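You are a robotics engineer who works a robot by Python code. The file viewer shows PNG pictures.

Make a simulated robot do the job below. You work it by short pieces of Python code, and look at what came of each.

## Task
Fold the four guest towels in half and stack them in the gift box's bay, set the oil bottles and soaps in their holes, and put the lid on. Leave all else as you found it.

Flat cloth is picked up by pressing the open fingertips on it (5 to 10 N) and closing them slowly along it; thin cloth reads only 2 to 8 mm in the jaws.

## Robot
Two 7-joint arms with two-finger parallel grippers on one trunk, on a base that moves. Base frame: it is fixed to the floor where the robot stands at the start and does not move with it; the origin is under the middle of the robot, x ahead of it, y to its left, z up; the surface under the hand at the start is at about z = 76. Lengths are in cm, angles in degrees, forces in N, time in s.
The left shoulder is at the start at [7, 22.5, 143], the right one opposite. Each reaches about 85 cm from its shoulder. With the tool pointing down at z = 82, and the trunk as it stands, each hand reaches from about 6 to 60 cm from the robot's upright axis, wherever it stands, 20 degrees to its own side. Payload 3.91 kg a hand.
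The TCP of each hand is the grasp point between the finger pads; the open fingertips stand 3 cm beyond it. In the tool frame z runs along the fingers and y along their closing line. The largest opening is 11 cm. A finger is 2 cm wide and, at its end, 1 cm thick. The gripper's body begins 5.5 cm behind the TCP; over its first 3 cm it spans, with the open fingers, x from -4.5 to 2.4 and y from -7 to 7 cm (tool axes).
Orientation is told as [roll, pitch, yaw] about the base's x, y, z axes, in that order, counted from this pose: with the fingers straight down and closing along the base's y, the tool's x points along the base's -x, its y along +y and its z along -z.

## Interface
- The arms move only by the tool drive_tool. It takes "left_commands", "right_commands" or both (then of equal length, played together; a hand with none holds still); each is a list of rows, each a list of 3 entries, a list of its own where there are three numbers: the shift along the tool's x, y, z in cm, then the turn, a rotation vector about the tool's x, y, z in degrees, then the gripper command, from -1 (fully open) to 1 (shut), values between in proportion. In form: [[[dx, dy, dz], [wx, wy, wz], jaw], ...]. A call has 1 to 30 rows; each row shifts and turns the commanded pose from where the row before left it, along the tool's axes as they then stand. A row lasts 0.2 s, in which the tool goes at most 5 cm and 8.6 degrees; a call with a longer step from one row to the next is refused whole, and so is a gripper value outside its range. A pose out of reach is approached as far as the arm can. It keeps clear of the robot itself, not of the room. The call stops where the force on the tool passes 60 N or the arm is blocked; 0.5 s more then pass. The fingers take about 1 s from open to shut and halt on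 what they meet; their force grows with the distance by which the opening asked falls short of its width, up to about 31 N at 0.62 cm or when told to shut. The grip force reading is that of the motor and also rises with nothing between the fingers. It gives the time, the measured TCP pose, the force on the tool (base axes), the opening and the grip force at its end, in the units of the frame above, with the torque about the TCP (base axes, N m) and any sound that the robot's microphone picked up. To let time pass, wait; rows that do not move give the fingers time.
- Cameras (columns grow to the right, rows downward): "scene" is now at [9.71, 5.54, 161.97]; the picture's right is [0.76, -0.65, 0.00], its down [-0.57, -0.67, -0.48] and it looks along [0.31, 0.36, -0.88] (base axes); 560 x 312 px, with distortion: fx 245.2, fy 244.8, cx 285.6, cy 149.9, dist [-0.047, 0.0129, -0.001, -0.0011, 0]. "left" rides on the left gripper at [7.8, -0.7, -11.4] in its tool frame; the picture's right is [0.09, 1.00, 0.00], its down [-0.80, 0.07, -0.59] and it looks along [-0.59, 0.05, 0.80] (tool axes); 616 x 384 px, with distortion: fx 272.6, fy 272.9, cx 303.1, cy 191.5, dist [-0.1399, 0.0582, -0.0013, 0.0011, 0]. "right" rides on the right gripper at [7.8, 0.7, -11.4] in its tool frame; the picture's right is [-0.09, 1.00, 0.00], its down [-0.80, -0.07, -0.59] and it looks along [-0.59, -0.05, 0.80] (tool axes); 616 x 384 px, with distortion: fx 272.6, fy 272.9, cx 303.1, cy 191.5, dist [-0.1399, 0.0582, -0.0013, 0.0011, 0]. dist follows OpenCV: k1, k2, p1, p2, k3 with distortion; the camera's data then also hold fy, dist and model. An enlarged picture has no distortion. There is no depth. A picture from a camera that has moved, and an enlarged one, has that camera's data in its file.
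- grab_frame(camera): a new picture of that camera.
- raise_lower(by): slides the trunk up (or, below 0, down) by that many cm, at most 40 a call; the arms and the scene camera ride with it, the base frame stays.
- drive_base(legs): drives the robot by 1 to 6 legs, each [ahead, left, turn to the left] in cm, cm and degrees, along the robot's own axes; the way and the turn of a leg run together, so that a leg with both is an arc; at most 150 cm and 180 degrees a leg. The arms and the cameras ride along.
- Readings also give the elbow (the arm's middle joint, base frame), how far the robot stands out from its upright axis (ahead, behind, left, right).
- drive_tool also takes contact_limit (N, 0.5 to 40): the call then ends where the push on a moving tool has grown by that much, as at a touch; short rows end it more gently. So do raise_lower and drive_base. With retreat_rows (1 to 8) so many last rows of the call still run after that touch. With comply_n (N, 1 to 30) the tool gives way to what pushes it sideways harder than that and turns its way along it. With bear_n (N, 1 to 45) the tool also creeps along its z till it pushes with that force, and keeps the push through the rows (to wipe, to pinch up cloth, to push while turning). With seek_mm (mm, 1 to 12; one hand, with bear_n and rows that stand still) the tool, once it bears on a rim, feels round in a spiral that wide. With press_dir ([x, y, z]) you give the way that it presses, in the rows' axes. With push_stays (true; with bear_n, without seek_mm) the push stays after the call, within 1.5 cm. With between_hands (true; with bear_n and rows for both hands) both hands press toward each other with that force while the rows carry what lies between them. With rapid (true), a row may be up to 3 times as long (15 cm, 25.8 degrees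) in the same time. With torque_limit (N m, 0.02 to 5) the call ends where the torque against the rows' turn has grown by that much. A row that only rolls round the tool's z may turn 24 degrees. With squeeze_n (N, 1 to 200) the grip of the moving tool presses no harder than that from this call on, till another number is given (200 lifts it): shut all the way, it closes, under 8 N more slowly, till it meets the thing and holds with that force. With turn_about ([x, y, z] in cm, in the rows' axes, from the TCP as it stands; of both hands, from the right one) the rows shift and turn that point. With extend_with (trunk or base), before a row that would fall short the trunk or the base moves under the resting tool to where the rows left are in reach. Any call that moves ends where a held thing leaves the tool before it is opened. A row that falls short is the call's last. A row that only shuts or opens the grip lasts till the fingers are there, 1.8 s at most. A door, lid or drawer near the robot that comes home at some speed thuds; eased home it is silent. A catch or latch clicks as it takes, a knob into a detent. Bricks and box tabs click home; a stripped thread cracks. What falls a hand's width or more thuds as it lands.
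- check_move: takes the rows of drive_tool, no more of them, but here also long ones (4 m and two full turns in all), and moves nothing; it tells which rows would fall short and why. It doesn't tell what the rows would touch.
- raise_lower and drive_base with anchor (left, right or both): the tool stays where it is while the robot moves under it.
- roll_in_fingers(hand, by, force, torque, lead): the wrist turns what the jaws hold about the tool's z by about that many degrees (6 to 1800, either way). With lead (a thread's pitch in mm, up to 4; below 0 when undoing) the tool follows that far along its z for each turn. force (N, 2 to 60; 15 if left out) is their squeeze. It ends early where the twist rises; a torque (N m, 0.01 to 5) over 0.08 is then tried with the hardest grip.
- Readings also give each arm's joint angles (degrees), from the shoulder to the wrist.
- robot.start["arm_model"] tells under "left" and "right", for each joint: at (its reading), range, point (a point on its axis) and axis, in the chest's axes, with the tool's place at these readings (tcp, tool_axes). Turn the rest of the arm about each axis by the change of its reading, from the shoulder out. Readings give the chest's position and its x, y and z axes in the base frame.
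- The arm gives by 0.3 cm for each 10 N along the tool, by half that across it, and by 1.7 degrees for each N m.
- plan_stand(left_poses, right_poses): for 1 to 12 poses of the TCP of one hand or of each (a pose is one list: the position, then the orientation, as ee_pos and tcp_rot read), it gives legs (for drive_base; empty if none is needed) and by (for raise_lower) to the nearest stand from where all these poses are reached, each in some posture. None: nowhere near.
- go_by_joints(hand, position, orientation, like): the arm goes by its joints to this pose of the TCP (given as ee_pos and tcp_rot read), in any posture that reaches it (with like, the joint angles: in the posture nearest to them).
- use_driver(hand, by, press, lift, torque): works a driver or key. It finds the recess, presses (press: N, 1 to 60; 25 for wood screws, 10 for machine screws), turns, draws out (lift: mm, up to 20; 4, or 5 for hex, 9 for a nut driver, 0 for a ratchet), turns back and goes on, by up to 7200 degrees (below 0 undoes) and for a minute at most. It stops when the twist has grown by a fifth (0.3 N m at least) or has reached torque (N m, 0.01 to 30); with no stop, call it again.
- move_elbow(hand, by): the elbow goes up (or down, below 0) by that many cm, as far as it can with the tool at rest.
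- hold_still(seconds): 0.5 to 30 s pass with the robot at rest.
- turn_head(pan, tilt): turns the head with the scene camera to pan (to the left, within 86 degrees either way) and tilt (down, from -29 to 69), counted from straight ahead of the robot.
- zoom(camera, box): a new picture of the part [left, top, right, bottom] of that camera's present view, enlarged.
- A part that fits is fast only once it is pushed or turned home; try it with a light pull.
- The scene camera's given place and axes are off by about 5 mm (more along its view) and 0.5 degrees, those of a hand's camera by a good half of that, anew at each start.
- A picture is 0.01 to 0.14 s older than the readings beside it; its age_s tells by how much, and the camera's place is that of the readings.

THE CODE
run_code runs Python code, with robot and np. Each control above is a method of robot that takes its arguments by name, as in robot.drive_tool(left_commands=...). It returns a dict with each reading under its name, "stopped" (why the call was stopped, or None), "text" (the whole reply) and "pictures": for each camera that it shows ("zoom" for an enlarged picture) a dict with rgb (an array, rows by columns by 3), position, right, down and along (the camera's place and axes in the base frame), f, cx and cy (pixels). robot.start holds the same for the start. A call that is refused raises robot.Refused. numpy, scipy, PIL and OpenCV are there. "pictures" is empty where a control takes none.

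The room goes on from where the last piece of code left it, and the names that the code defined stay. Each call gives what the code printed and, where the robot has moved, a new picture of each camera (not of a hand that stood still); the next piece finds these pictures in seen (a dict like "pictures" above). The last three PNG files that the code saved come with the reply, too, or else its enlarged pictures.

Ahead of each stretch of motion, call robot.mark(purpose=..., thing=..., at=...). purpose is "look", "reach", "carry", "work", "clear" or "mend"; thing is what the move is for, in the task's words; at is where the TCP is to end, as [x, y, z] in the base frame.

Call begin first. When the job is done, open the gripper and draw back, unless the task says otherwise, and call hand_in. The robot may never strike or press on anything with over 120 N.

Request:
begin()

```text
The code runs in /workdir/runs/start0.
clock: 0.0
left_ee_pos: [22.62, 69.45, 105.33]
left_tcp_rot: [-0.1, 0.1, 0.0]
left_ft_force: [0.0, 0.0, 0.0]
left_wrist_torque: [0.0, 0.0, 0.0]
left_finger_gap: 10.99
left_finger_force: 0.0
left_joint angles: [3.8, 108.1, -59.5, 79.4, -37.0, 26.6, 82.1]
left_elbow: [7.5, 51.6, 150.7]
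right_ee_pos: [37.42, 3.04, 98.88]
right_tcp_rot: [-0.1, 0.1, 0.0]
right_ft_force: [0.0, 0.0, 0.0]
right_wrist_torque: [0.0, 0.0, 0.0]
right_finger_gap: 10.99
right_finger_force: 0.2
right_joint angles: [2.4, -1.8, -40.2, 97.8, 1.2, -100.7, 39.0]
right_elbow: [9.8, -20.2, 113.2]
trunk travel left (down, up): [-92.5, 1.5]
robot x, y, heading: [0.07, -0.21, 0.0]
stands out: [43.0, 26.0, 76.0, 28.0]
chest position: [0.31, 0.42, 143.02]
chest axes: [[1.0, 0.0, -0.0022], [0.0, 1.0, -0.0029], [0.0022, 0.0029, 1.0]]
head pan, tilt: [49.2, 61.3]
at 0 s; pictures: scene, right, left
```

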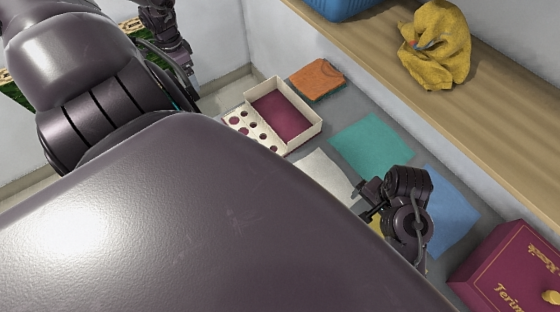

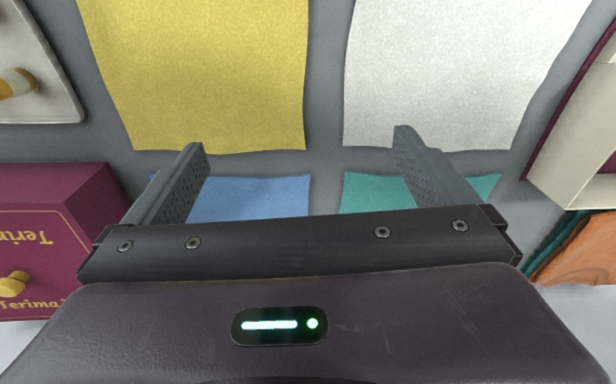

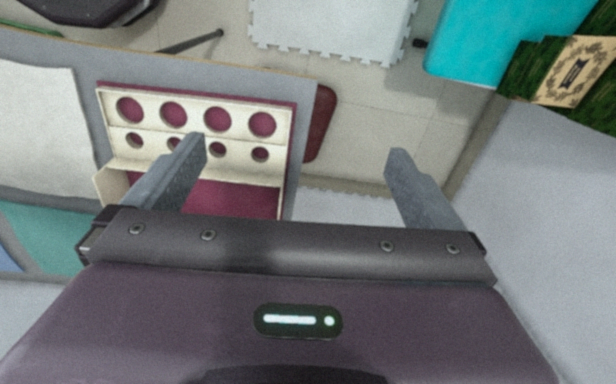

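```python
print(robot.start.keys())
for k,v in robot.start.items():
    if k not in ('pictures',): print(k, v)
for c,p in robot.start['pictures'].items():
    print(c,{k:(v if k!='rgb' else v.shape) for k,v in p.items()})
```

```text
dict_keys(['stopped', 'text', 'clock', 'left_ee_pos', 'left_tcp_rot', 'left_ft_force', 'left_wrist_torque', 'left_finger_gap', 'left_finger_force', 'left_joint angles', 'left_elbow', 'right_ee_pos', 'right_tcp_rot', 'right_ft_force', 'right_wrist_torque', 'right_finger_gap', 'right_finger_force', 'right_joint angles', 'right_elbow', 'trunk travel left (down, up)', 'robot x, y, heading', 'stands out', 'chest position', 'chest axes', 'head pan, tilt', 'pictures', 'arm_model'])
stopped None
text clock: 0.0
left_ee_pos: [22.62, 69.45, 105.33]
left_tcp_rot: [-0.1, 0.1, 0.0]
left_ft_force: [0.0, 0.0, 0.0]
left_wrist_torque: [0.0, 0.0, 0.0]
left_finger_gap: 10.99
left_finger_force: 0.0
left_joint angles: [3.8, 108.1, -59.5, 79.4, -37.0, 26.6, 82.1]
left_elbow: [7.5, 51.6, 150.7]
right_ee_pos: [37.42, 3.04, 98.88]
right_tcp_rot: [-0.1, 0.1, 0.0]
right_ft_force: [0.0, 0.0, 0.0]
right_wrist_torque: [0.0, 0.0, 0.0]
right_finger_gap: 10.99
right_finger_force: 0.2
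right_joint angles: [2.4, -1.8, -40.2, 97.8, 1.2, -100.7, 39.0]
right_elbow: [9.8, -20.2, 113.2]
trunk travel left (down, up): [-92.5, 1.5]
robot x, y, heading: [0.07, -0.21, 0.0]
stands out: [43.0, 26.0, 76.0, 28.0]
chest position: [0.31, 0.42, 143.02]
chest axes: [[1.0, 0.0, -0.0022], [0.0, 1.0, -0.0029], [0.0022, 0.0029, 1.0]]
head pan, tilt: [49.2, 61.3]
clock 0.0
left_ee_pos [22.62, 69.45, 105.33]
left_tcp_rot [-0.1, 0.1, 0.0]
left_ft_force [0.0, 0.0, 0.0]
left_wrist_torque [0.0, 0.0, 0.0]
left_finger_gap 10.99
left_finger_force 0.0
left_joint angles [3.8, 108.1, -59.5, 79.4, -37.0, 26.6, 82.1]
left_elbow [7.5, 51.6, 150.7]
right_ee_pos [37.42, 3.04, 98.88]
right_tcp_rot [-0.1, 0.1, 0.0]
right_ft_force [0.0, 0.0, 0.0]
right_wrist_torque [0.0, 0.0, 0.0]
right_finger_gap 10.99
right_finger_force 0.2
right_joint angles [2.4, -1.8, -40.2, 97.8, 1.2, -100.7, 39.0]
right_elbow [9.8, -20.2, 113.2]
trunk travel left (down, up) [-92.5, 1.5]
robot x, y, heading [0.07, -0.21, 0.0]
stands out [43.0, 26.0, 76.0, 28.0]
chest position [0.31, 0.42, 143.02]
chest axes [[1.0, 0.0, -0.0022], [0.0, 1.0, -0.0029], [0.0022, 0.0029, 1.0]]
head pan, tilt [49.2, 61.3]
arm_model {'left': {'at': [3.81, 108.06, -59.52, 79.41, -37.01, 26.57, 82.07], 'range': [[-66.0, 170.0], [-23.0, 147.0], [-147.0, 147.0], [2.0, 144.0], [-84.0, 84.0], [-115.0, 115.0], [-172.0, 172.0]], 'point': [[6.69, 15.08, 0.08], [6.69, 22.08, 0.1], [6.5, 30.63, 2.91], [7.18, 51.11, 7.9], [22.57, 65.41, -11.47], [22.12, 68.75, -18.17], [22.13, 68.78, -23.67]], 'axis': [[0.0, -1.0, -0.0029], [0.9976, -0.0002, 0.0685], [0.0213, -0.9498, -0.3121], [-0.8267, 0.1588, -0.5397], [0.1242, -0.8841, -0.4504], [-0.9905, -0.1377, -0.0028], [-0.0023, -0.0038, 1.0]], 'slides': [False, False, False, False, False, False, False], 'tcp': [22.17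, 68.83, -37.17], 'tool_axes': [[-1.0, 0.0002, -0.0023], [0.0002, 1.0, 0.0038], [0.0023, 0.0038, -1.0]]}, 'right': {'at': [2.44, -1.85, -40.16, 97.78, 1.18, -100.74, 39.02], 'range': [[-66.0, 170.0], [-23.0, 147.0], [-147.0, 147.0], [2.0, 144.0], [-84.0, 84.0], [-115.0, 115.0], [-172.0, 172.0]], 'point': [[6.69, -15.92, -0.01], [6.69, -22.92, -0.03], [7.09, -22.6, -9.02], [9.56, -20.57, -29.87], [31.21, -2.27, -26.38], [36.93, 2.36, -24.94], [36.95, 2.39, -30.44]], 'axis': [[0.0, -1.0, -0.0029], [-0.999, 0.0001, -0.0448], [0.0448, 0.0352, -0.9984], [0.6453, -0.7639, 0.002], [0.1475, 0.1221, -0.9815], [0.6298, -0.7768, -0.002], [0.0028, 0.0048, -1.0]], 'slides': [False, False, False, False, False, False, False], 'tcp': [36.99, 2.45, -43.94], 'tool_axes': [[-1.0, -0.0003, -0.0028], [-0.0003, 1.0, 0.0048], [0.0028, 0.0048, -1.0]]}}
scene {'position': array([  9.71,   5.54, 161.97]), 'right': array([ 7.575e-01, -6.528e-01,  3.000e-04]), 'down': array([-0.5735, -0.6657, -0.4774]), 'along': array([ 0.3118,  0.3615, -0.8787]), 'f': 245.2, 'cx': 285.6, 'cy': 149.9, 'fy': 244.8, 'dist': array([-0.047 ,  0.0129, -0.001 , -0.0011,  0.    ]), 'model': 'radial', 'age_s': 0.038, 'rgb': (312, 560, 3)}
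right {'position': array([ 29.61,   3.82, 110.21]), 'right': array([ 0.0866,  0.9962, -0.0027]), 'down': array([ 0.8019, -0.0681,  0.5937]), 'along': array([ 0.5912, -0.0536, -0.8047]), 'f': 272.6, 'cx': 303.1, 'cy': 191.5, 'fy': 272.9, 'dist': array([-0.1399,  0.0582, -0.0013,  0.0011,  0.    ]), 'model': 'radial', 'age_s': 0.038, 'rgb': (384, 616, 3)}
left {'position': array([ 14.8 ,  68.73, 116.77]), 'right': array([-0.0889,  0.996 , -0.0035]), 'down': array([0.802 , 0.0737, 0.5928]), 'along': array([ 0.5908,  0.0499, -0.8053]), 'f': 272.6, 'cx': 303.1, 'cy': 191.5, 'fy': 272.9, 'dist': array([-0.1399,  0.0582, -0.0013,  0.0011,  0.    ]), 'model': 'radial', 'age_s': 0.053, 'rgb': (384, 616, 3)}
at 0 s; pictures: none, as the robot has not moved
```

```python
import cv2, os
from PIL import Image
def save(p,name,scale=2):
    im=Image.fromarray(p['rgb']); im=im.resize((im.width*scale,im.height*scale),Image.LANCZOS); im.save(name)
robot.mark(purpose="look", thing="the table with towels, gift box, bottles and soaps", at=[37.4,3,98.9])
r=robot.turn_head(pan=0,tilt=60)
print(r['text'])
p=robot.grab_frame(camera='scene')['pictures']['scene']
S0=p
print({k:v for k,v in p.items() if k!='rgb'})
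save(p,'s0.png',3)
```

```text
clock: 1.6
left_ee_pos: [22.63, 69.44, 105.3]
left_tcp_rot: [-0.2, 0.2, 0.0]
left_ft_force: [0.1, 0.2, -0.2]
left_wrist_torque: [0.0, 0.03, 0.03]
left_finger_gap: 10.99
left_finger_force: 0.1
left_joint angles: [3.7, 108.0, -59.4, 79.3, -37.2, 26.6, 82.0]
left_elbow: [7.5, 51.6, 150.7]
right_ee_pos: [37.39, 3.03, 98.86]
right_tcp_rot: [-0.1, 0.1, 0.0]
right_ft_force: [0.2, 0.2, 0.7]
right_wrist_torque: [-0.01, 0.0, 0.01]
right_finger_gap: 10.99
right_finger_force: 0.0
right_joint angles: [2.5, -1.8, -40.2, 97.7, 1.2, -100.8, 39.0]
right_elbow: [9.8, -20.2, 113.2]
trunk travel left (down, up): [-92.5, 1.5]
robot x, y, heading: [0.07, -0.21, 0.0]
stands out: [43.0, 26.0, 76.0, 28.0]
chest position: [0.31, 0.42, 143.02]
chest axes: [[1.0, 0.0, -0.0022], [0.0, 1.0, -0.0029], [0.0022, 0.0029, 1.0]]
head pan, tilt: [0.0, 59.9]
{'position': array([ 12.21,   0.48, 162.14]), 'right': array([ 5.0e-04, -1.0e+00,  2.9e-03]), 'down': array([-0.8663, -0.0019, -0.4995]), 'along': array([ 0.4995, -0.0023, -0.8663]), 'f': 245.2, 'cx': 285.6, 'cy': 149.9, 'fy': 244.8, 'dist': array([-0.047 ,  0.0129, -0.001 , -0.0011,  0.    ]), 'model': 'radial', 'age_s': 0.043}
at 2 s; pictures: scene, s0.png
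```

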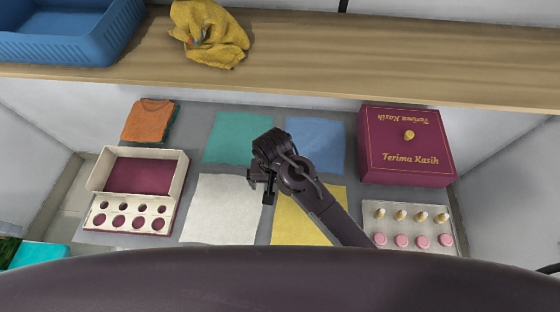

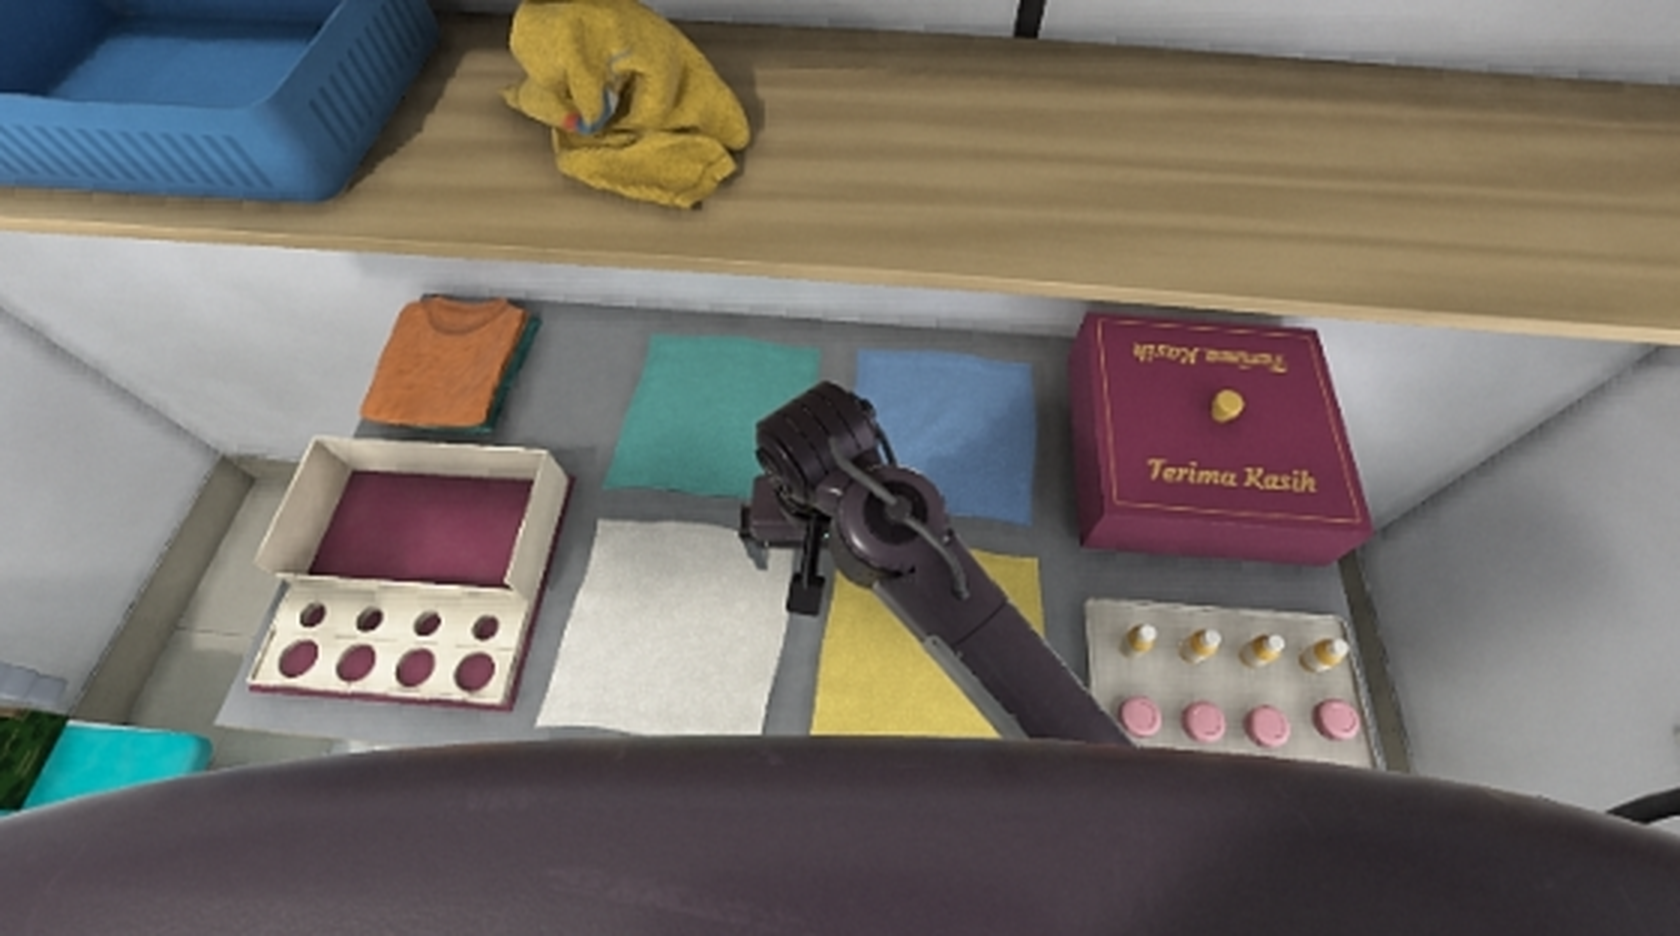

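```python
def zoom(cam,box,name=None):
    r=robot.zoom(camera=cam,box=box)
    p=r['pictures']['zoom']
    if name: Image.fromarray(p['rgb']).save(name)
    return p
Zbox=zoom('scene',[70,135,210,250],'zbox.png')
Ztray=zoom('scene',[345,180,475,265],'ztray.png')
Zlid=zoom('scene',[345,90,475,200],'zlid.png')
for p in (Zbox,Ztray,Zlid): print({k:(v if k!='rgb' else v.shape) for k,v in p.items()})
```

```text
{'position': array([ 12.21,   0.48, 162.14]), 'right': array([ 5.0e-04, -1.0e+00,  2.9e-03]), 'down': array([-0.8663, -0.0019, -0.4995]), 'along': array([ 0.4995, -0.0023, -0.8663]), 'f': 642.1, 'cx': 670.8, 'cy': 39.5, 'age_s': 0.043, 'rgb': (312, 560, 3)}
{'position': array([ 12.21,   0.48, 162.14]), 'right': array([ 5.0e-04, -1.0e+00,  2.9e-03]), 'down': array([-0.8663, -0.0019, -0.4995]), 'along': array([ 0.4995, -0.0023, -0.8663]), 'f': 855.8, 'cx': -166.9, 'cy': -105.8, 'age_s': 0.043, 'rgb': (312, 560, 3)}
{'position': array([ 12.21,   0.48, 162.14]), 'right': array([ 5.0e-04, -1.0e+00,  2.9e-03]), 'down': array([-0.8663, -0.0019, -0.4995]), 'along': array([ 0.4995, -0.0023, -0.8663]), 'f': 674.5, 'cx': -70.3, 'cy': 169.1, 'age_s': 0.043, 'rgb': (312, 560, 3)}
at 2 s; pictures: zbox.png, ztray.png, zlid.png
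```

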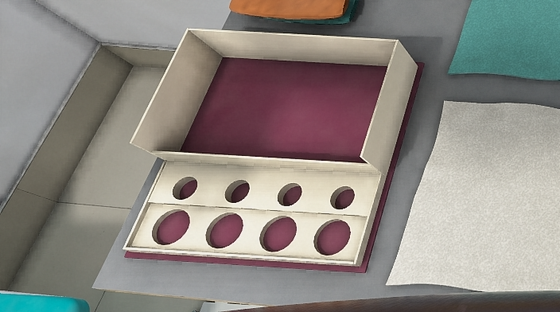

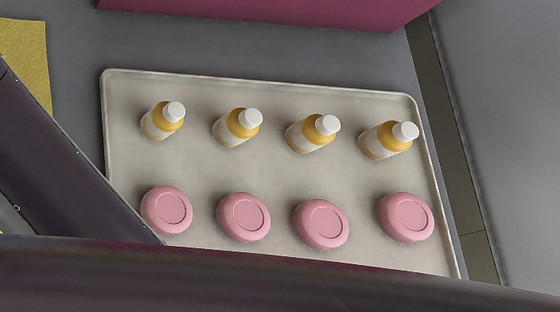

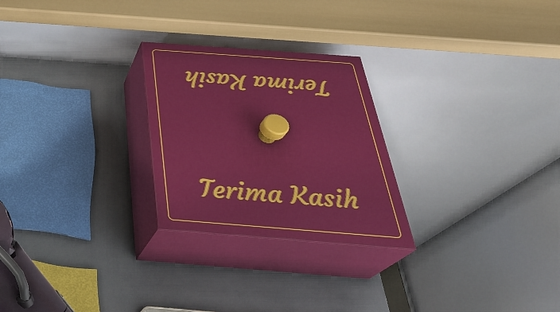

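```python
def Kof(p):
    return np.array([[p['f'],0,p['cx']],[0,p.get('fy',p['f']),p['cy']],[0,0,1.]])
def ray(p,uv):
    d=p.get('dist',None)
    if d is None: 
        x=(uv[0]-p['cx'])/p['f']; y=(uv[1]-p['cy'])/p.get('fy',p['f'])
    else:
        x,y=cv2.undistortPointsIter(np.array([[uv]],float),Kof(p),np.array(d,float),None,None,(3,50,1e-9))[0,0]
    v=x*np.array(p['right'])+y*np.array(p['down'])+np.array(p['along'])
    return np.array(p['position'],float), v/np.linalg.norm(v)
def onz(p,uv,z):
    o,v=ray(p,uv); return o+v*(z-o[2])/v[2]
def proj(p,X):
    X=np.atleast_2d(np.array(X,float))-p['position']
    C=np.stack([X@p['right'],X@p['down'],X@p['along']],1)
    d=p.get('dist',None)
    uv,_=cv2.projectPoints(C,np.zeros(3),np.zeros(3),Kof(p),np.zeros(5) if d is None else np.array(d,float))
    return uv[:,0]
def tri(*obs):
    A=np.zeros((3,3));b=np.zeros(3);R=[]
    for p,uv in obs:
        o,v=ray(p,uv);M=np.eye(3)-np.outer(v,v);A+=M;b+=M@o;R.append((o,M))
    X=np.linalg.solve(A,b)
    return X,[round(float(np.linalg.norm(M@(X-o))),2) for o,M in R]
def ortho(p,z,x0,x1,y0,y1,ppc=10,name=None,grid=5):
    # top view: up=+x, left=+y
    xs=np.arange(x1,x0,-1/ppc); ys=np.arange(y1,y0,-1/ppc)
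    X,Y=np.meshgrid(xs,ys,indexing='ij')
    uv=proj(p,np.stack([X.ravel(),Y.ravel(),np.full(X.size,z)],1)).reshape(X.shape+(2,)).astype(np.float32)
    im=cv2.remap(p['rgb'],uv[...,0],uv[...,1],cv2.INTER_CUBIC)
    im=np.ascontiguousarray(im)
    if grid:
        ov=im.copy()
        for x in np.arange(np.ceil(x0/grid)*grid,x1,grid):
            r=int(round((x1-x)*ppc)); cv2.line(ov,(0,r),(im.shape[1],r),(255,255,0),1); cv2.putText(im,'%g'%x,(2,r-2),0,0.4,(255,0,0),1); cv2.putText(ov,'%g'%x,(2,r-2),0,0.4,(255,0,0),1)
        for y in np.arange(np.ceil(y0/grid)*grid,y1,grid):
            c=int(round((y1-y)*ppc)); cv2.line(ov,(c,0),(c,im.shape[0]),(255,255,0),1); cv2.putText(im,'%g'%y,(c+2,12),0,0.4,(255,0,0),1); cv2.putText(ov,'%g'%y,(c+2,12),0,0.4,(255,0,0),1)
        im=cv2.addWeighted(im,0.7,ov,0.3,0)
    if name: Image.fromarray(im).save(name)
    return im
L0=robot.grab_frame(camera='left')['pictures']['left']
R0=robot.grab_frame(camera='right')['pictures']['right']
save(L0,'l0.png',2); save(R0,'r0.png',2)
ortho(S0,76,10,80,-65,65,10,'o0.png');
```

```text
at 2 s; pictures: l0.png, r0.png, o0.png
```

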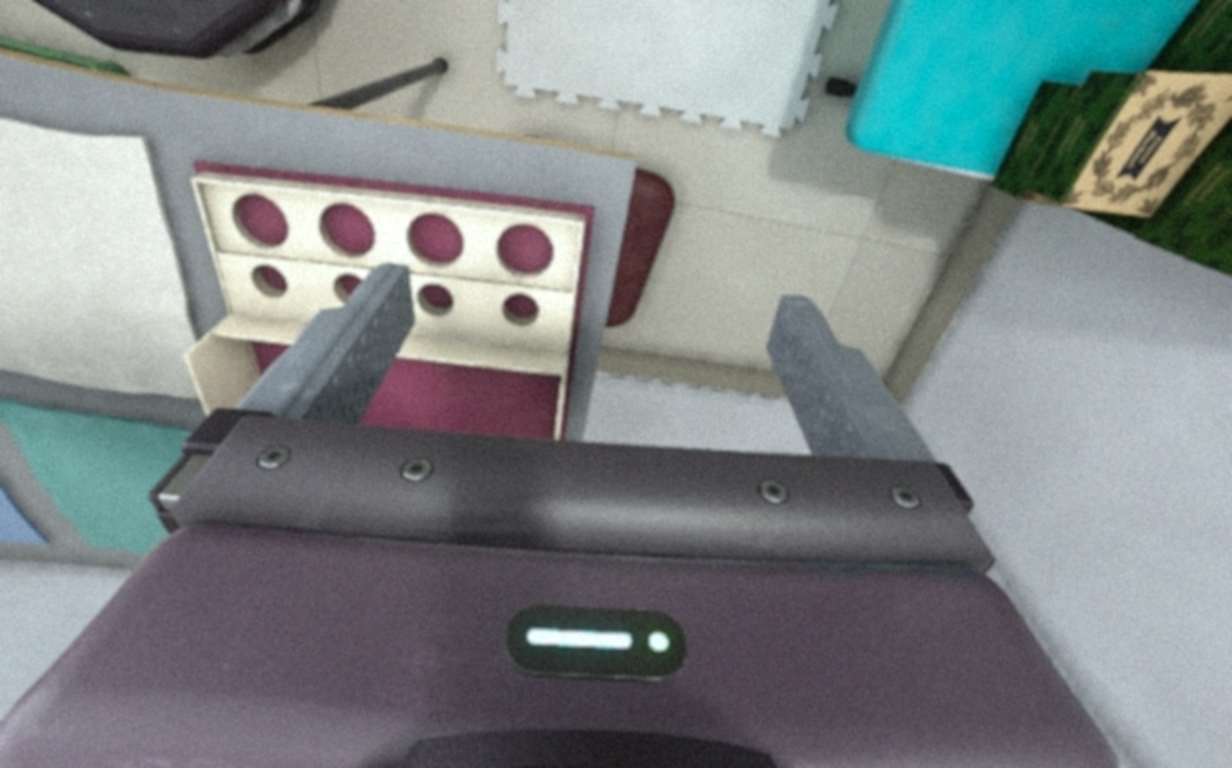

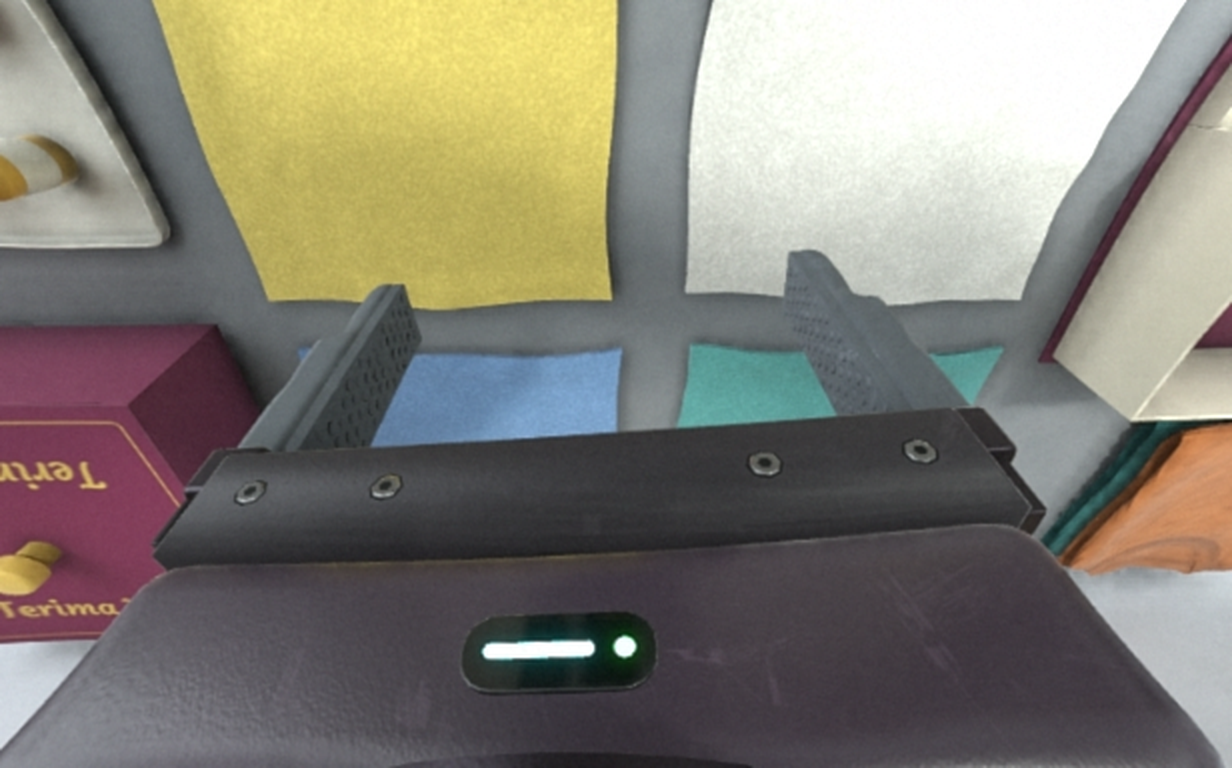

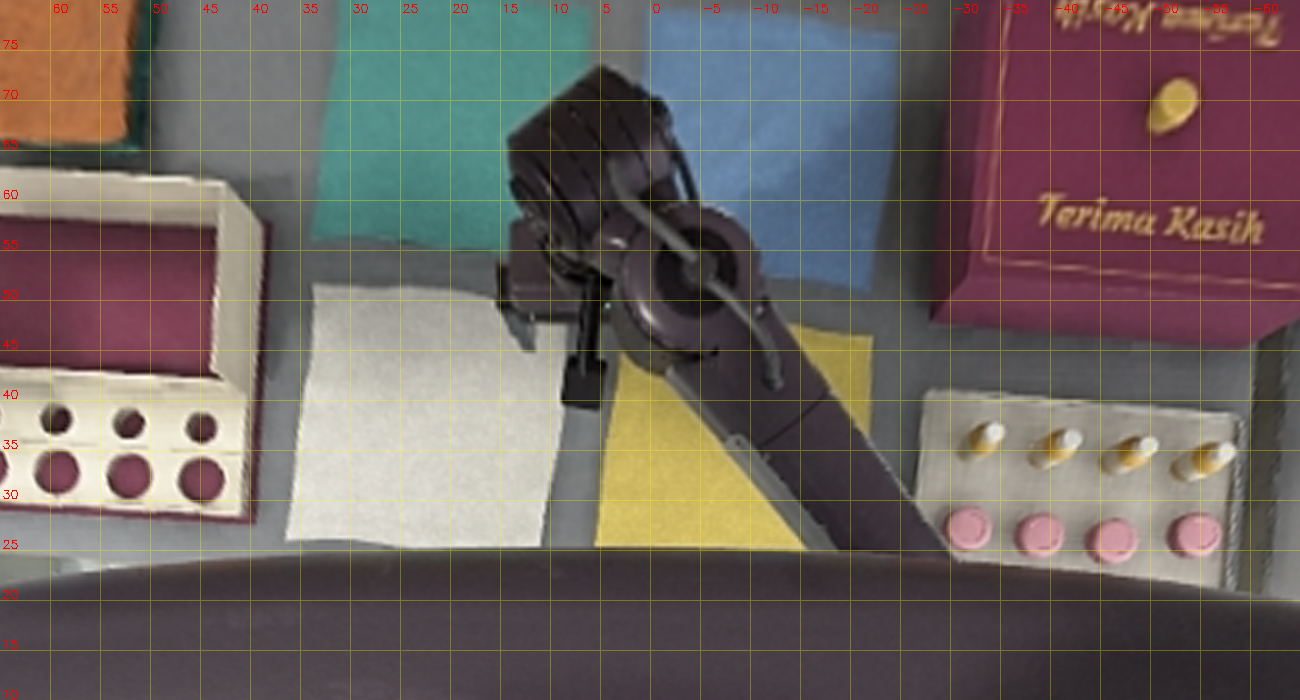

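```python
SS=robot.start['pictures']['scene']
def P(x,y,s): return ((x+0.5)/s-0.5,(y+0.5)/s-0.5)
print('white FL',tri((S0,P(598,520,3)),(R0,P(1022,298,2))))
print('yellow FR',tri((S0,P(1037,558,3)),(R0,P(270,301,2))))
print('teal NL',tri((S0,P(604,487,3)),(R0,P(1003,347,2))))
print('blue NR',tri((S0,P(1031,526,3)),(R0,P(299,349,2))))
print('white NL',tri((S0,P(536,725,3)),(L0,P(143,137,2))))
print('box base FR',tri((Zbox,(423,63)),(R0,P(1040,362,2))))
print('box base NR',tri((Zbox,(366,272)),(L0,P(196,162,2))))
print('box base NL',tri((Zbox,(124,257)),(L0,P(594,207,2))))
print('bay top FR',tri((Zbox,(398,40)),(R0,P(1132,420,2))))
print('bay top NR',tri((Zbox,(361,156)),(L0,P(186,353,2))))
print('lid NL bottom',tri((Zlid,(136,259)),(R0,P(217,325,2))))
print('lid NL top',tri((Zlid,(158,229)),(R0,P(129,405,2))))
print('lid knob top',tri((Zlid,(275,125)),(R0,P(20,575,2))))
for a,b in [((170,227),(524,248)),((225,231),(435,238)),((279,234),(347,229)),((333,237),(260,220)),((185,188),(520,309)),((237,191),(436,298)),((343,197),(269,280))]:
    print('hole',tri((Zbox,a),(L0,P(*b,2))))
save(SS,'ss.png',3)
```

```text
white FL (array([51.55075072, 34.56371264, 73.95076369]), [0.81, 0.81])
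yellow FR (array([ 45.33860056, -21.97508836,  76.94867007]), [0.62, 0.62])
teal NL (array([56.65099325, 34.96356429, 73.36224001]), [0.92, 0.92])
blue NR (array([ 50.02886142, -22.03316404,  76.09641619]), [0.65, 0.65])
white NL (array([25.38276555, 35.73468563, 77.33644622]), [0.52, 0.52])
box base FR (array([58.41319241, 39.17238141, 73.2159038 ]), [0.72, 0.72])
box base NR (array([26.88834009, 38.75340687, 76.89192377]), [0.41, 0.41])
box base NL (array([28.19594978, 68.8798723 , 78.1589757 ]), [0.65, 0.65])
bay top FR (array([57.27863049, 39.48476375, 82.43459788]), [0.7, 0.7])
bay top NR (array([39.07313449, 38.84289899, 84.91253927]), [0.69, 0.69])
lid NL bottom (array([ 47.16873419, -28.02821908,  76.02239248]), [0.51, 0.51])
lid NL top (array([ 47.31612778, -28.24937231,  85.60787889]), [0.43, 0.43])
lid knob top (array([ 61.6384728 , -45.68054967,  87.55175801]), [0.41, 0.41])
hole (array([31.65382969, 63.9716885 , 78.78895516]), [0.78, 0.78])
hole (array([31.39011978, 57.16188552, 78.37095986]), [0.64, 0.64])
hole (array([31.12205884, 50.30266803, 78.18280149]), [0.58, 0.58])
hole (array([30.80616155, 43.37577951, 78.08615226]), [0.55, 0.55])
hole (array([36.70374751, 63.74292794, 78.98310382]), [0.76, 0.76])
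hole (array([36.36846184, 56.97544916, 78.78914932]), [0.75, 0.75])
hole (array([35.74888139, 43.08574267, 78.57647707]), [0.65, 0.65])
at 2 s; pictures: ss.png
```

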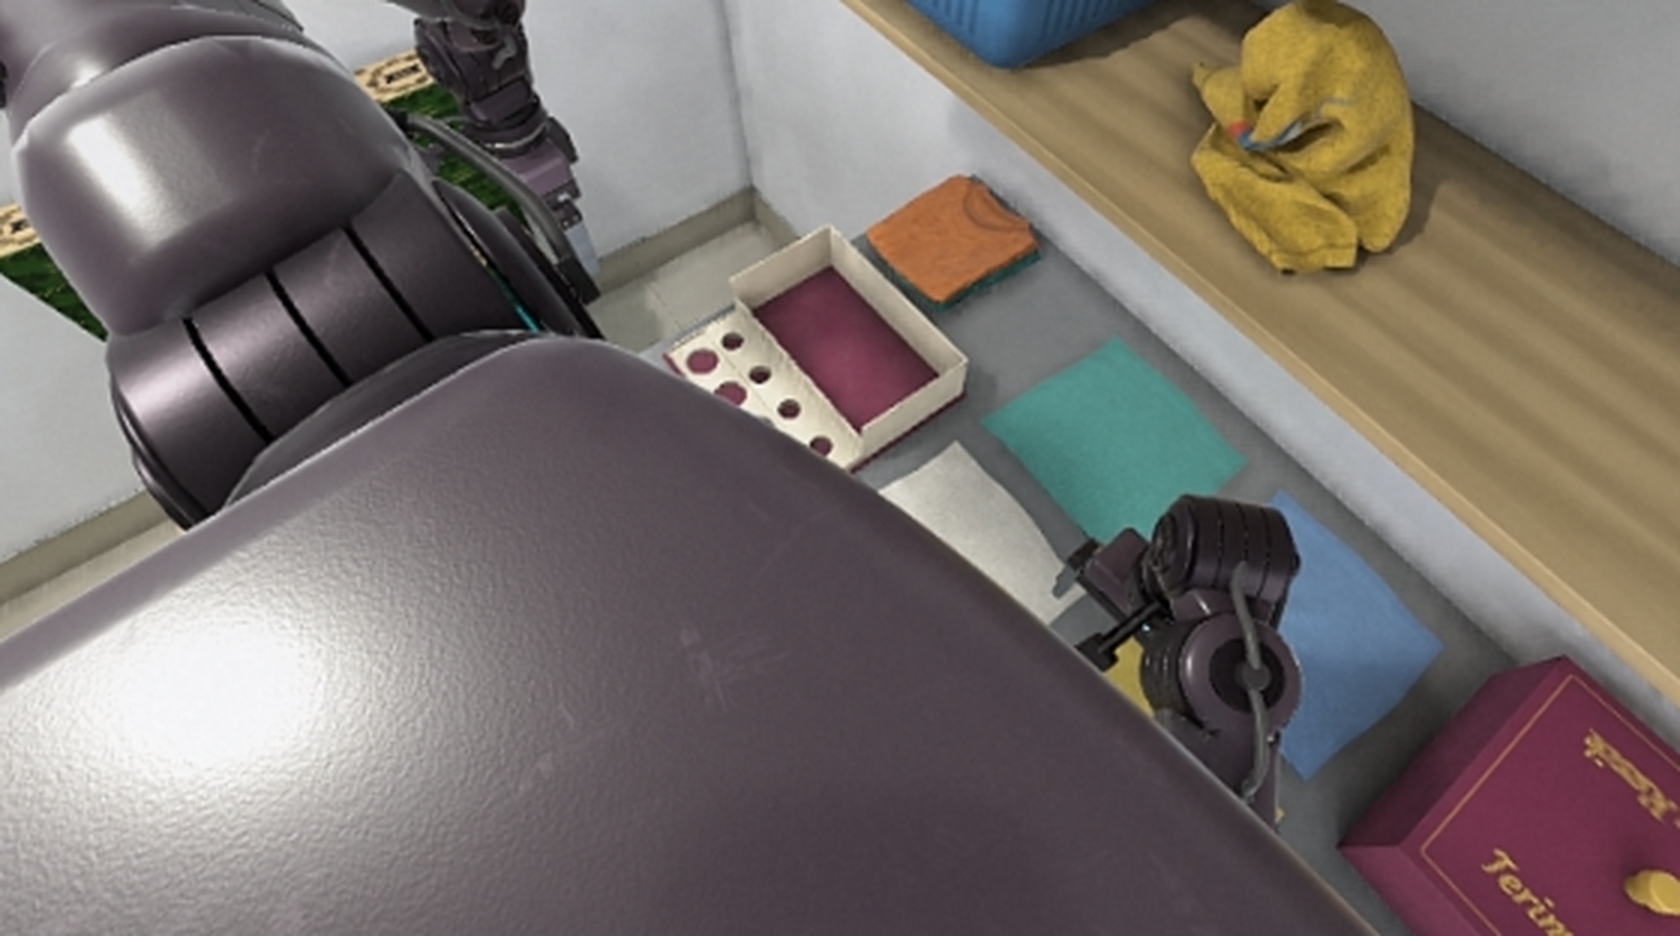

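```python
print('tag',tri((S0,P(571,122,3)),(SS,P(1240,130,3))))
print('cloth corner',tri((S0,P(697,207,3)),(SS,P(1353,267,3))))
print('cloth corner2',tri((S0,P(502,92,3)),(SS,P(1195,65,3))))
for uv in [(560,302),(800,319),(1060,337)]:
    print('table back',onz(S0,P(*uv,3),76))
for uv in [(450,12),(1030,40),(1670,84)]:
    o,v=ray(S0,P(*uv,3))
    for z in (125,130,135,140): print('shelf back',z,onz(S0,P(*uv,3),z).round(1))
for uv in [(10,222),(840,272),(1670,333)]:
    for z in (125,130,135,140): print('shelf front',z,onz(S0,P(*uv,3),z).round(1))
ortho(S0,76,15,95,-70,80,9,'o0.png');
ortho(R0,76,15,65,-40,50,14,'o1.png');
ortho(L0,76,10,60,10,80,14,'o2.png');
```

```text
tag (array([ 61.26762307,  22.11522593, 126.70766782]), [0.15, 0.15])
cloth corner (array([ 38.04401561,   7.73995287, 139.66305406]), [0.39, 0.39])
cloth corner2 (array([ 70.79795415,  31.39810186, 122.99661101]), [0.08, 0.08])
table back [88.25549662 46.14913811 76.        ]
table back [84.83529254  8.98165663 76.        ]
table back [ 81.56610785 -29.95349425  76.        ]
shelf back 125 [ 80.1  37.8 125. ]
shelf back 130 [ 71.   32.8 130. ]
shelf back 135 [ 61.8  27.8 135. ]
shelf back 140 [ 52.7  22.8 140. ]
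shelf back 125 [ 75.5 -14.8 125. ]
shelf back 130 [ 66.9 -12.7 130. ]
shelf back 135 [ 58.4 -10.7 135. ]
shelf back 140 [ 49.9  -8.6 140. ]
shelf back 125 [ 70.8 -70.8 125. ]
shelf back 130 [ 62.9 -61.2 130. ]
shelf back 135 [ 55.  -51.6 135. ]
shelf back 140 [ 47.1 -42.  140. ]
shelf front 125 [ 53.   63.1 125. ]
shelf front 130 [ 47.5  54.7 130. ]
shelf front 135 [ 42.   46.2 135. ]
shelf front 140 [ 36.5  37.8 140. ]
shelf front 125 [ 47.7   1.6 125. ]
shelf front 130 [ 42.9   1.4 130. ]
shelf front 135 [ 38.1   1.3 135. ]
shelf front 140 [ 33.3   1.1 140. ]
shelf front 125 [ 42.9 -54.6 125. ]
shelf front 130 [ 38.7 -47.2 130. ]
shelf front 135 [ 34.6 -39.8 135. ]
shelf front 140 [ 30.5 -32.3 140. ]
at 2 s; pictures: o0.png, o1.png, o2.png
```

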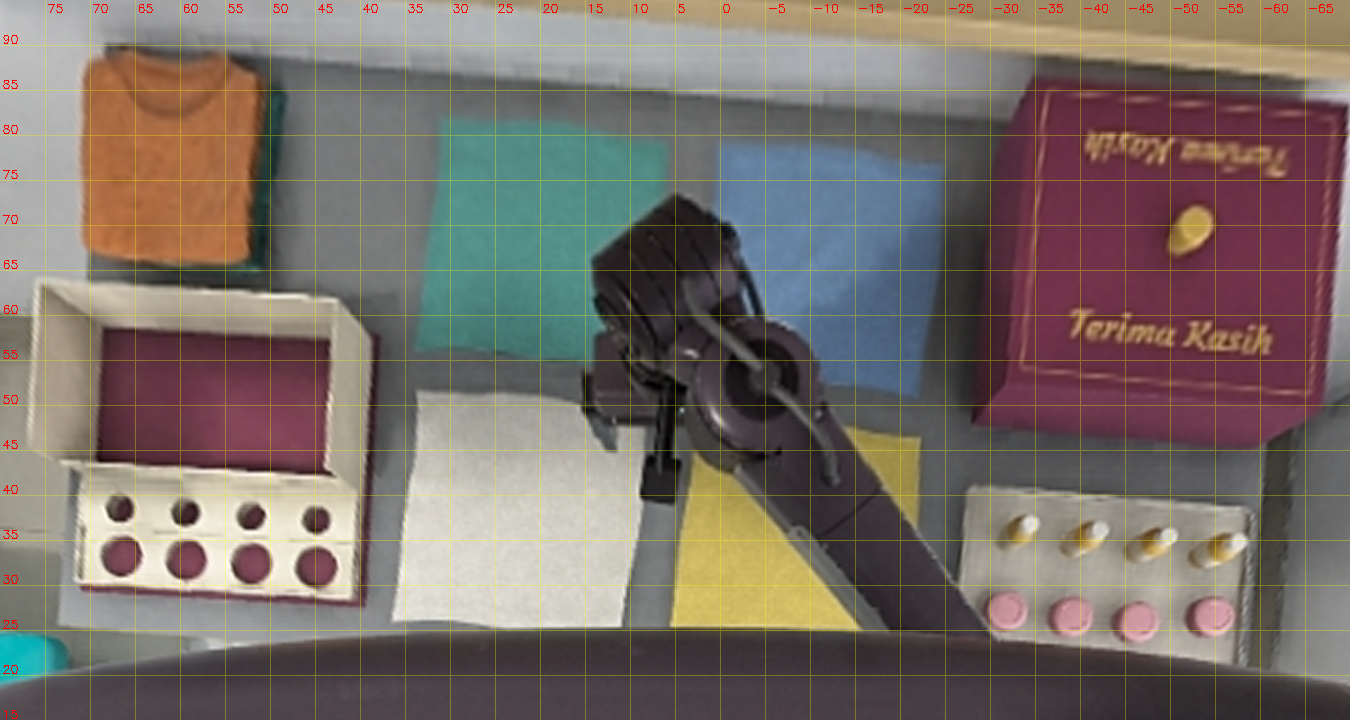

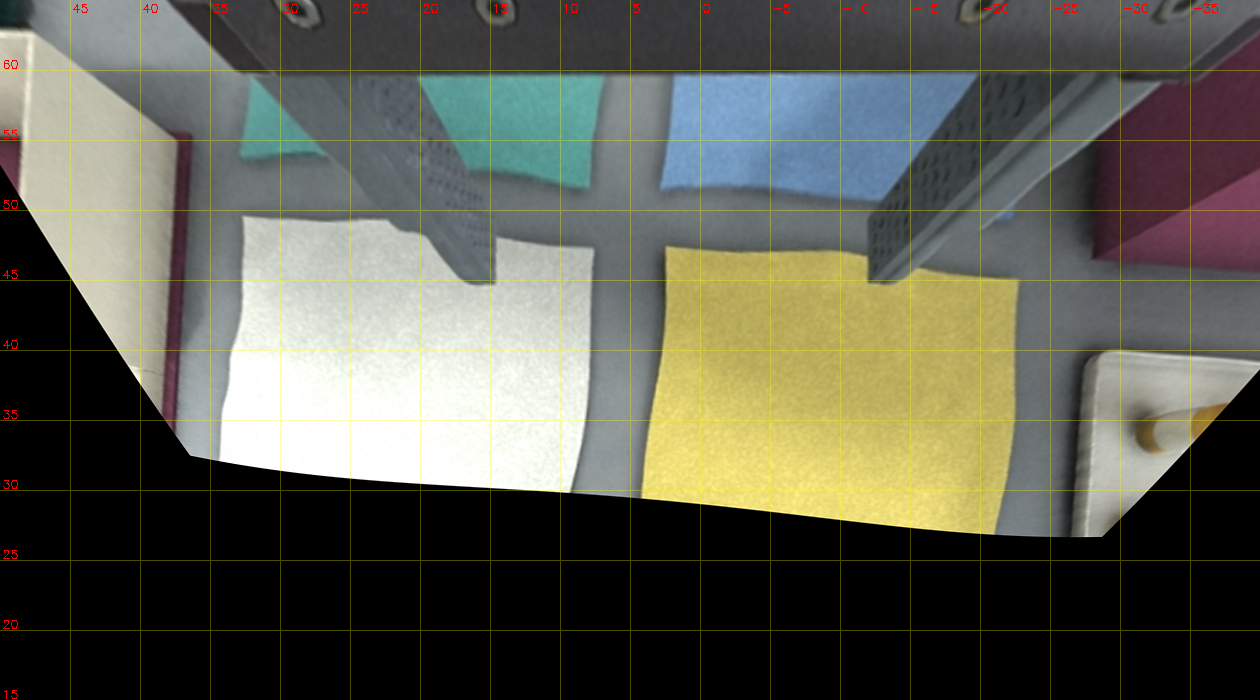

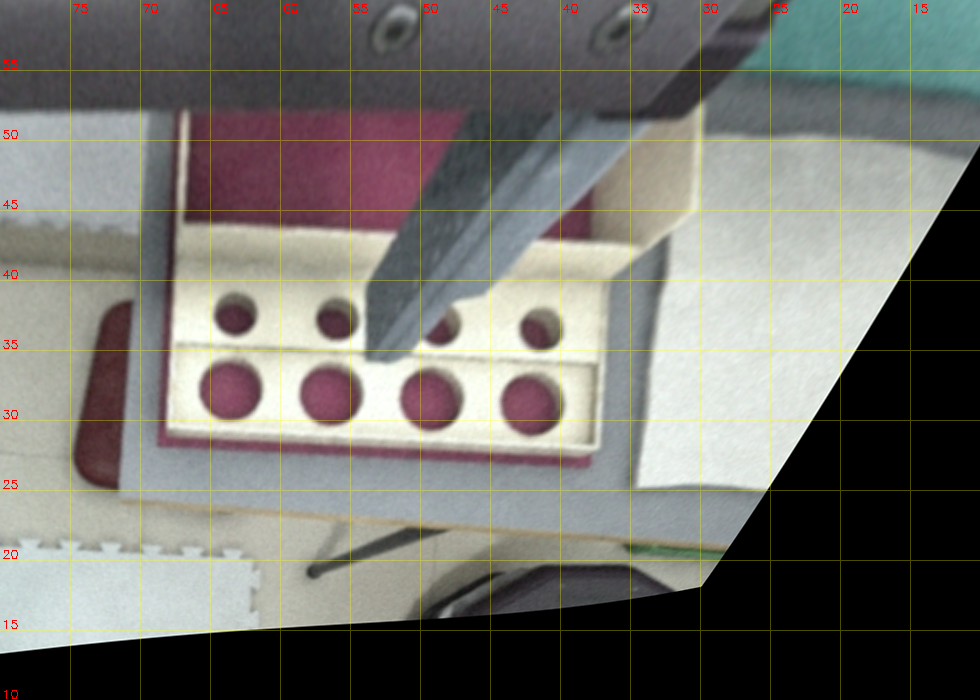

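```python
ortho(L0,0,0,110,-30,160,6,'o1.png',grid=10);
zoom('left',[0,0,240,110],'z1.png')
zoom('left',[200,0,616,200],'z2.png')
print(onz(L0,P(443,66,2),0))
import inspect
print([m for m in dir(robot) if not m.startswith('_')])
def ps(l=None,r=None):
    kw={}
    if l: kw['left_poses']=l
    if r: kw['right_poses']=r
    return robot.plan_stand(**kw)['text']
print(ps([[38,31,79,0,0,-94]],[[37,12,79,0,0,86]]))
print(ps([[68,30,79,0,0,-94]],[[66,10,79,0,0,86]]))
print(ps([[52,63,80,0,0,-92]],[[52,43,80,0,0,88]]))
```

```text
[27.40659604 37.46884904  0.        ]
['Refused', 'start']
legs: []
by: -20.0
legs: [[7.5, 15.0, 0.0]]
by: -40.0
legs: [[0.0, 52.5, 0.0]]
by: -20.0
at 2 s; pictures: scene, o1.png, z1.png, z2.png
```

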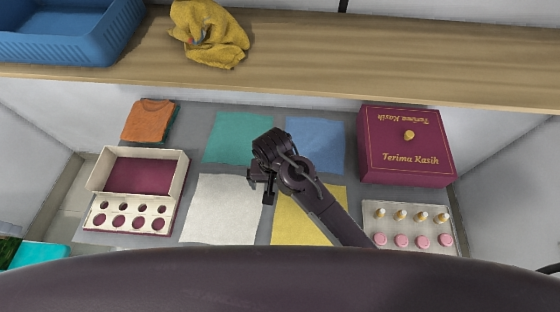

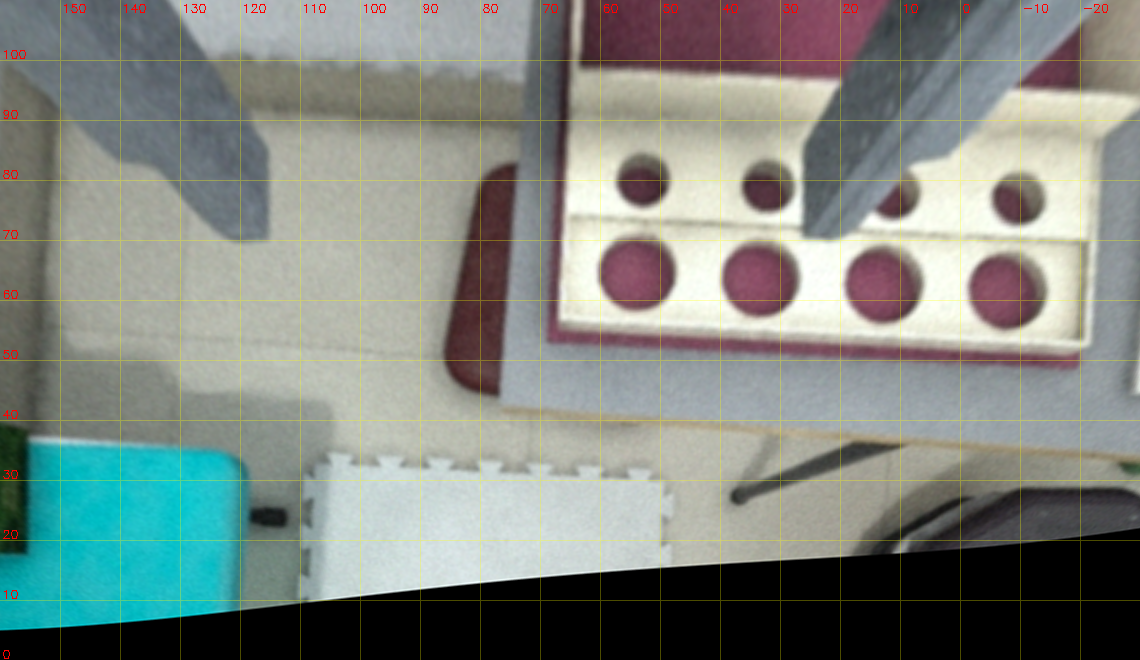

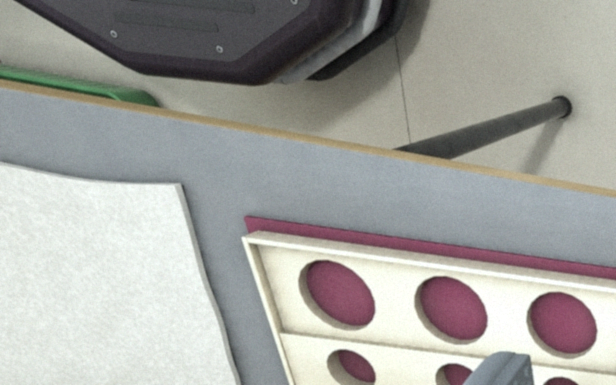

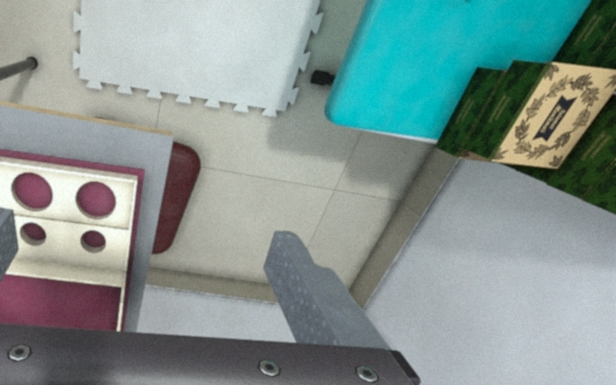

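```python
from scipy.spatial.transform import Rotation as Rot
from scipy.optimize import least_squares
AM=robot.start['arm_model']
T0=np.diag([-1.,1,-1])
def rpy2R(rpy): return Rot.from_euler('xyz',rpy,degrees=True).as_matrix()@T0
def R2rpy(R): return Rot.from_matrix(R@T0.T).as_euler('xyz',degrees=True)
def fk(hand,q):
    m=AM[hand]; R=np.eye(3); t=np.zeros(3); pts=[]
    for i in range(7):
        a=np.array(m['axis'][i]); a=a/np.linalg.norm(a); p=np.array(m['point'][i])
        pts.append(R@p+t)
        Ri=Rot.from_rotvec(a*np.radians(q[i]-m['at'][i])).as_matrix()
        t=R@(p-Ri@p)+t; R=R@Ri
    return R@np.array(m['tcp'])+t, R@np.array(m['tool_axes']).T, np.array(pts)
def Rz(d): return Rot.from_euler('z',d,degrees=True).as_matrix()
def ik(hand,pos,R,stand,q0,w=0.002):
    # stand = x,y,heading,chest z
    Rb=Rz(stand[2]); c=np.array([stand[0],stand[1],stand[3]])+Rb@np.array([0.24,0.63,0])
    pl=Rb.T@(np.array(pos)-c); Rl=Rb.T@R
    rg=np.array(AM[hand]['range'])
    q0=np.clip(np.array(q0,float),rg[:,0]+2.1,rg[:,1]-2.1)
    def f(q):
        p,Rq,_=fk(hand,q)
        return np.r_[p-pl,Rot.from_matrix(Rq@Rl.T).as_rotvec()*30,w*(q-q0)]
    s=least_squares(f,q0,bounds=(rg[:,0]+2,rg[:,1]-2),max_nfev=60)
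    p,Rq,pts=fk(hand,s.x)
    return s.x,np.linalg.norm(s.fun[:6]),(Rb@pts.T).T+c
np.set_printoptions(precision=2,suppress=True,linewidth=160)
for h in ('left','right'):
    print(h,fk(h,[0,0,0,0,0,0,0])[0],fk(h,[0,0,0,0,0,0,0])[2], R2rpy(fk(h,[0]*7)[1]))
print(robot.check_move(right_commands=[[[0,9,10],[0,0,-86],0]])['text'])
print(robot.check_move(left_commands=[[[-15,-38,10],[0,0,94],0]])['text'])
```

```text
left [  6.87  22.33 -84.9 ] [[  6.69  15.08   0.08]
 [  6.69  22.08   0.1 ]
 [  6.71  22.11  -8.9 ]
 [  8.75  22.17 -29.89]
 [  6.8   22.26 -58.4 ]
 [  6.83  22.27 -65.9 ]
 [  6.83  22.29 -71.4 ]] [ 0.17 -0.12  0.  ]
right [  6.89 -22.67 -85.02] [[  6.69 -15.92  -0.01]
 [  6.69 -22.92  -0.03]
 [  6.71 -22.89  -9.03]
 [  8.76 -22.83 -30.03]
 [  6.82 -22.74 -58.52]
 [  6.84 -22.73 -66.02]
 [  6.86 -22.71 -71.52]] [ 0.17 -0.12 -0.01]
right hand would fall short: row 1 (row 1: the arm would meet the robot's body; short by 4.5 cm and 29.0 degrees; another posture of the arm reaches the last pose; with extend_with the robot looks for a place from which the rows are in reach)
every row is in reach
at 2 s; pictures: scene
```

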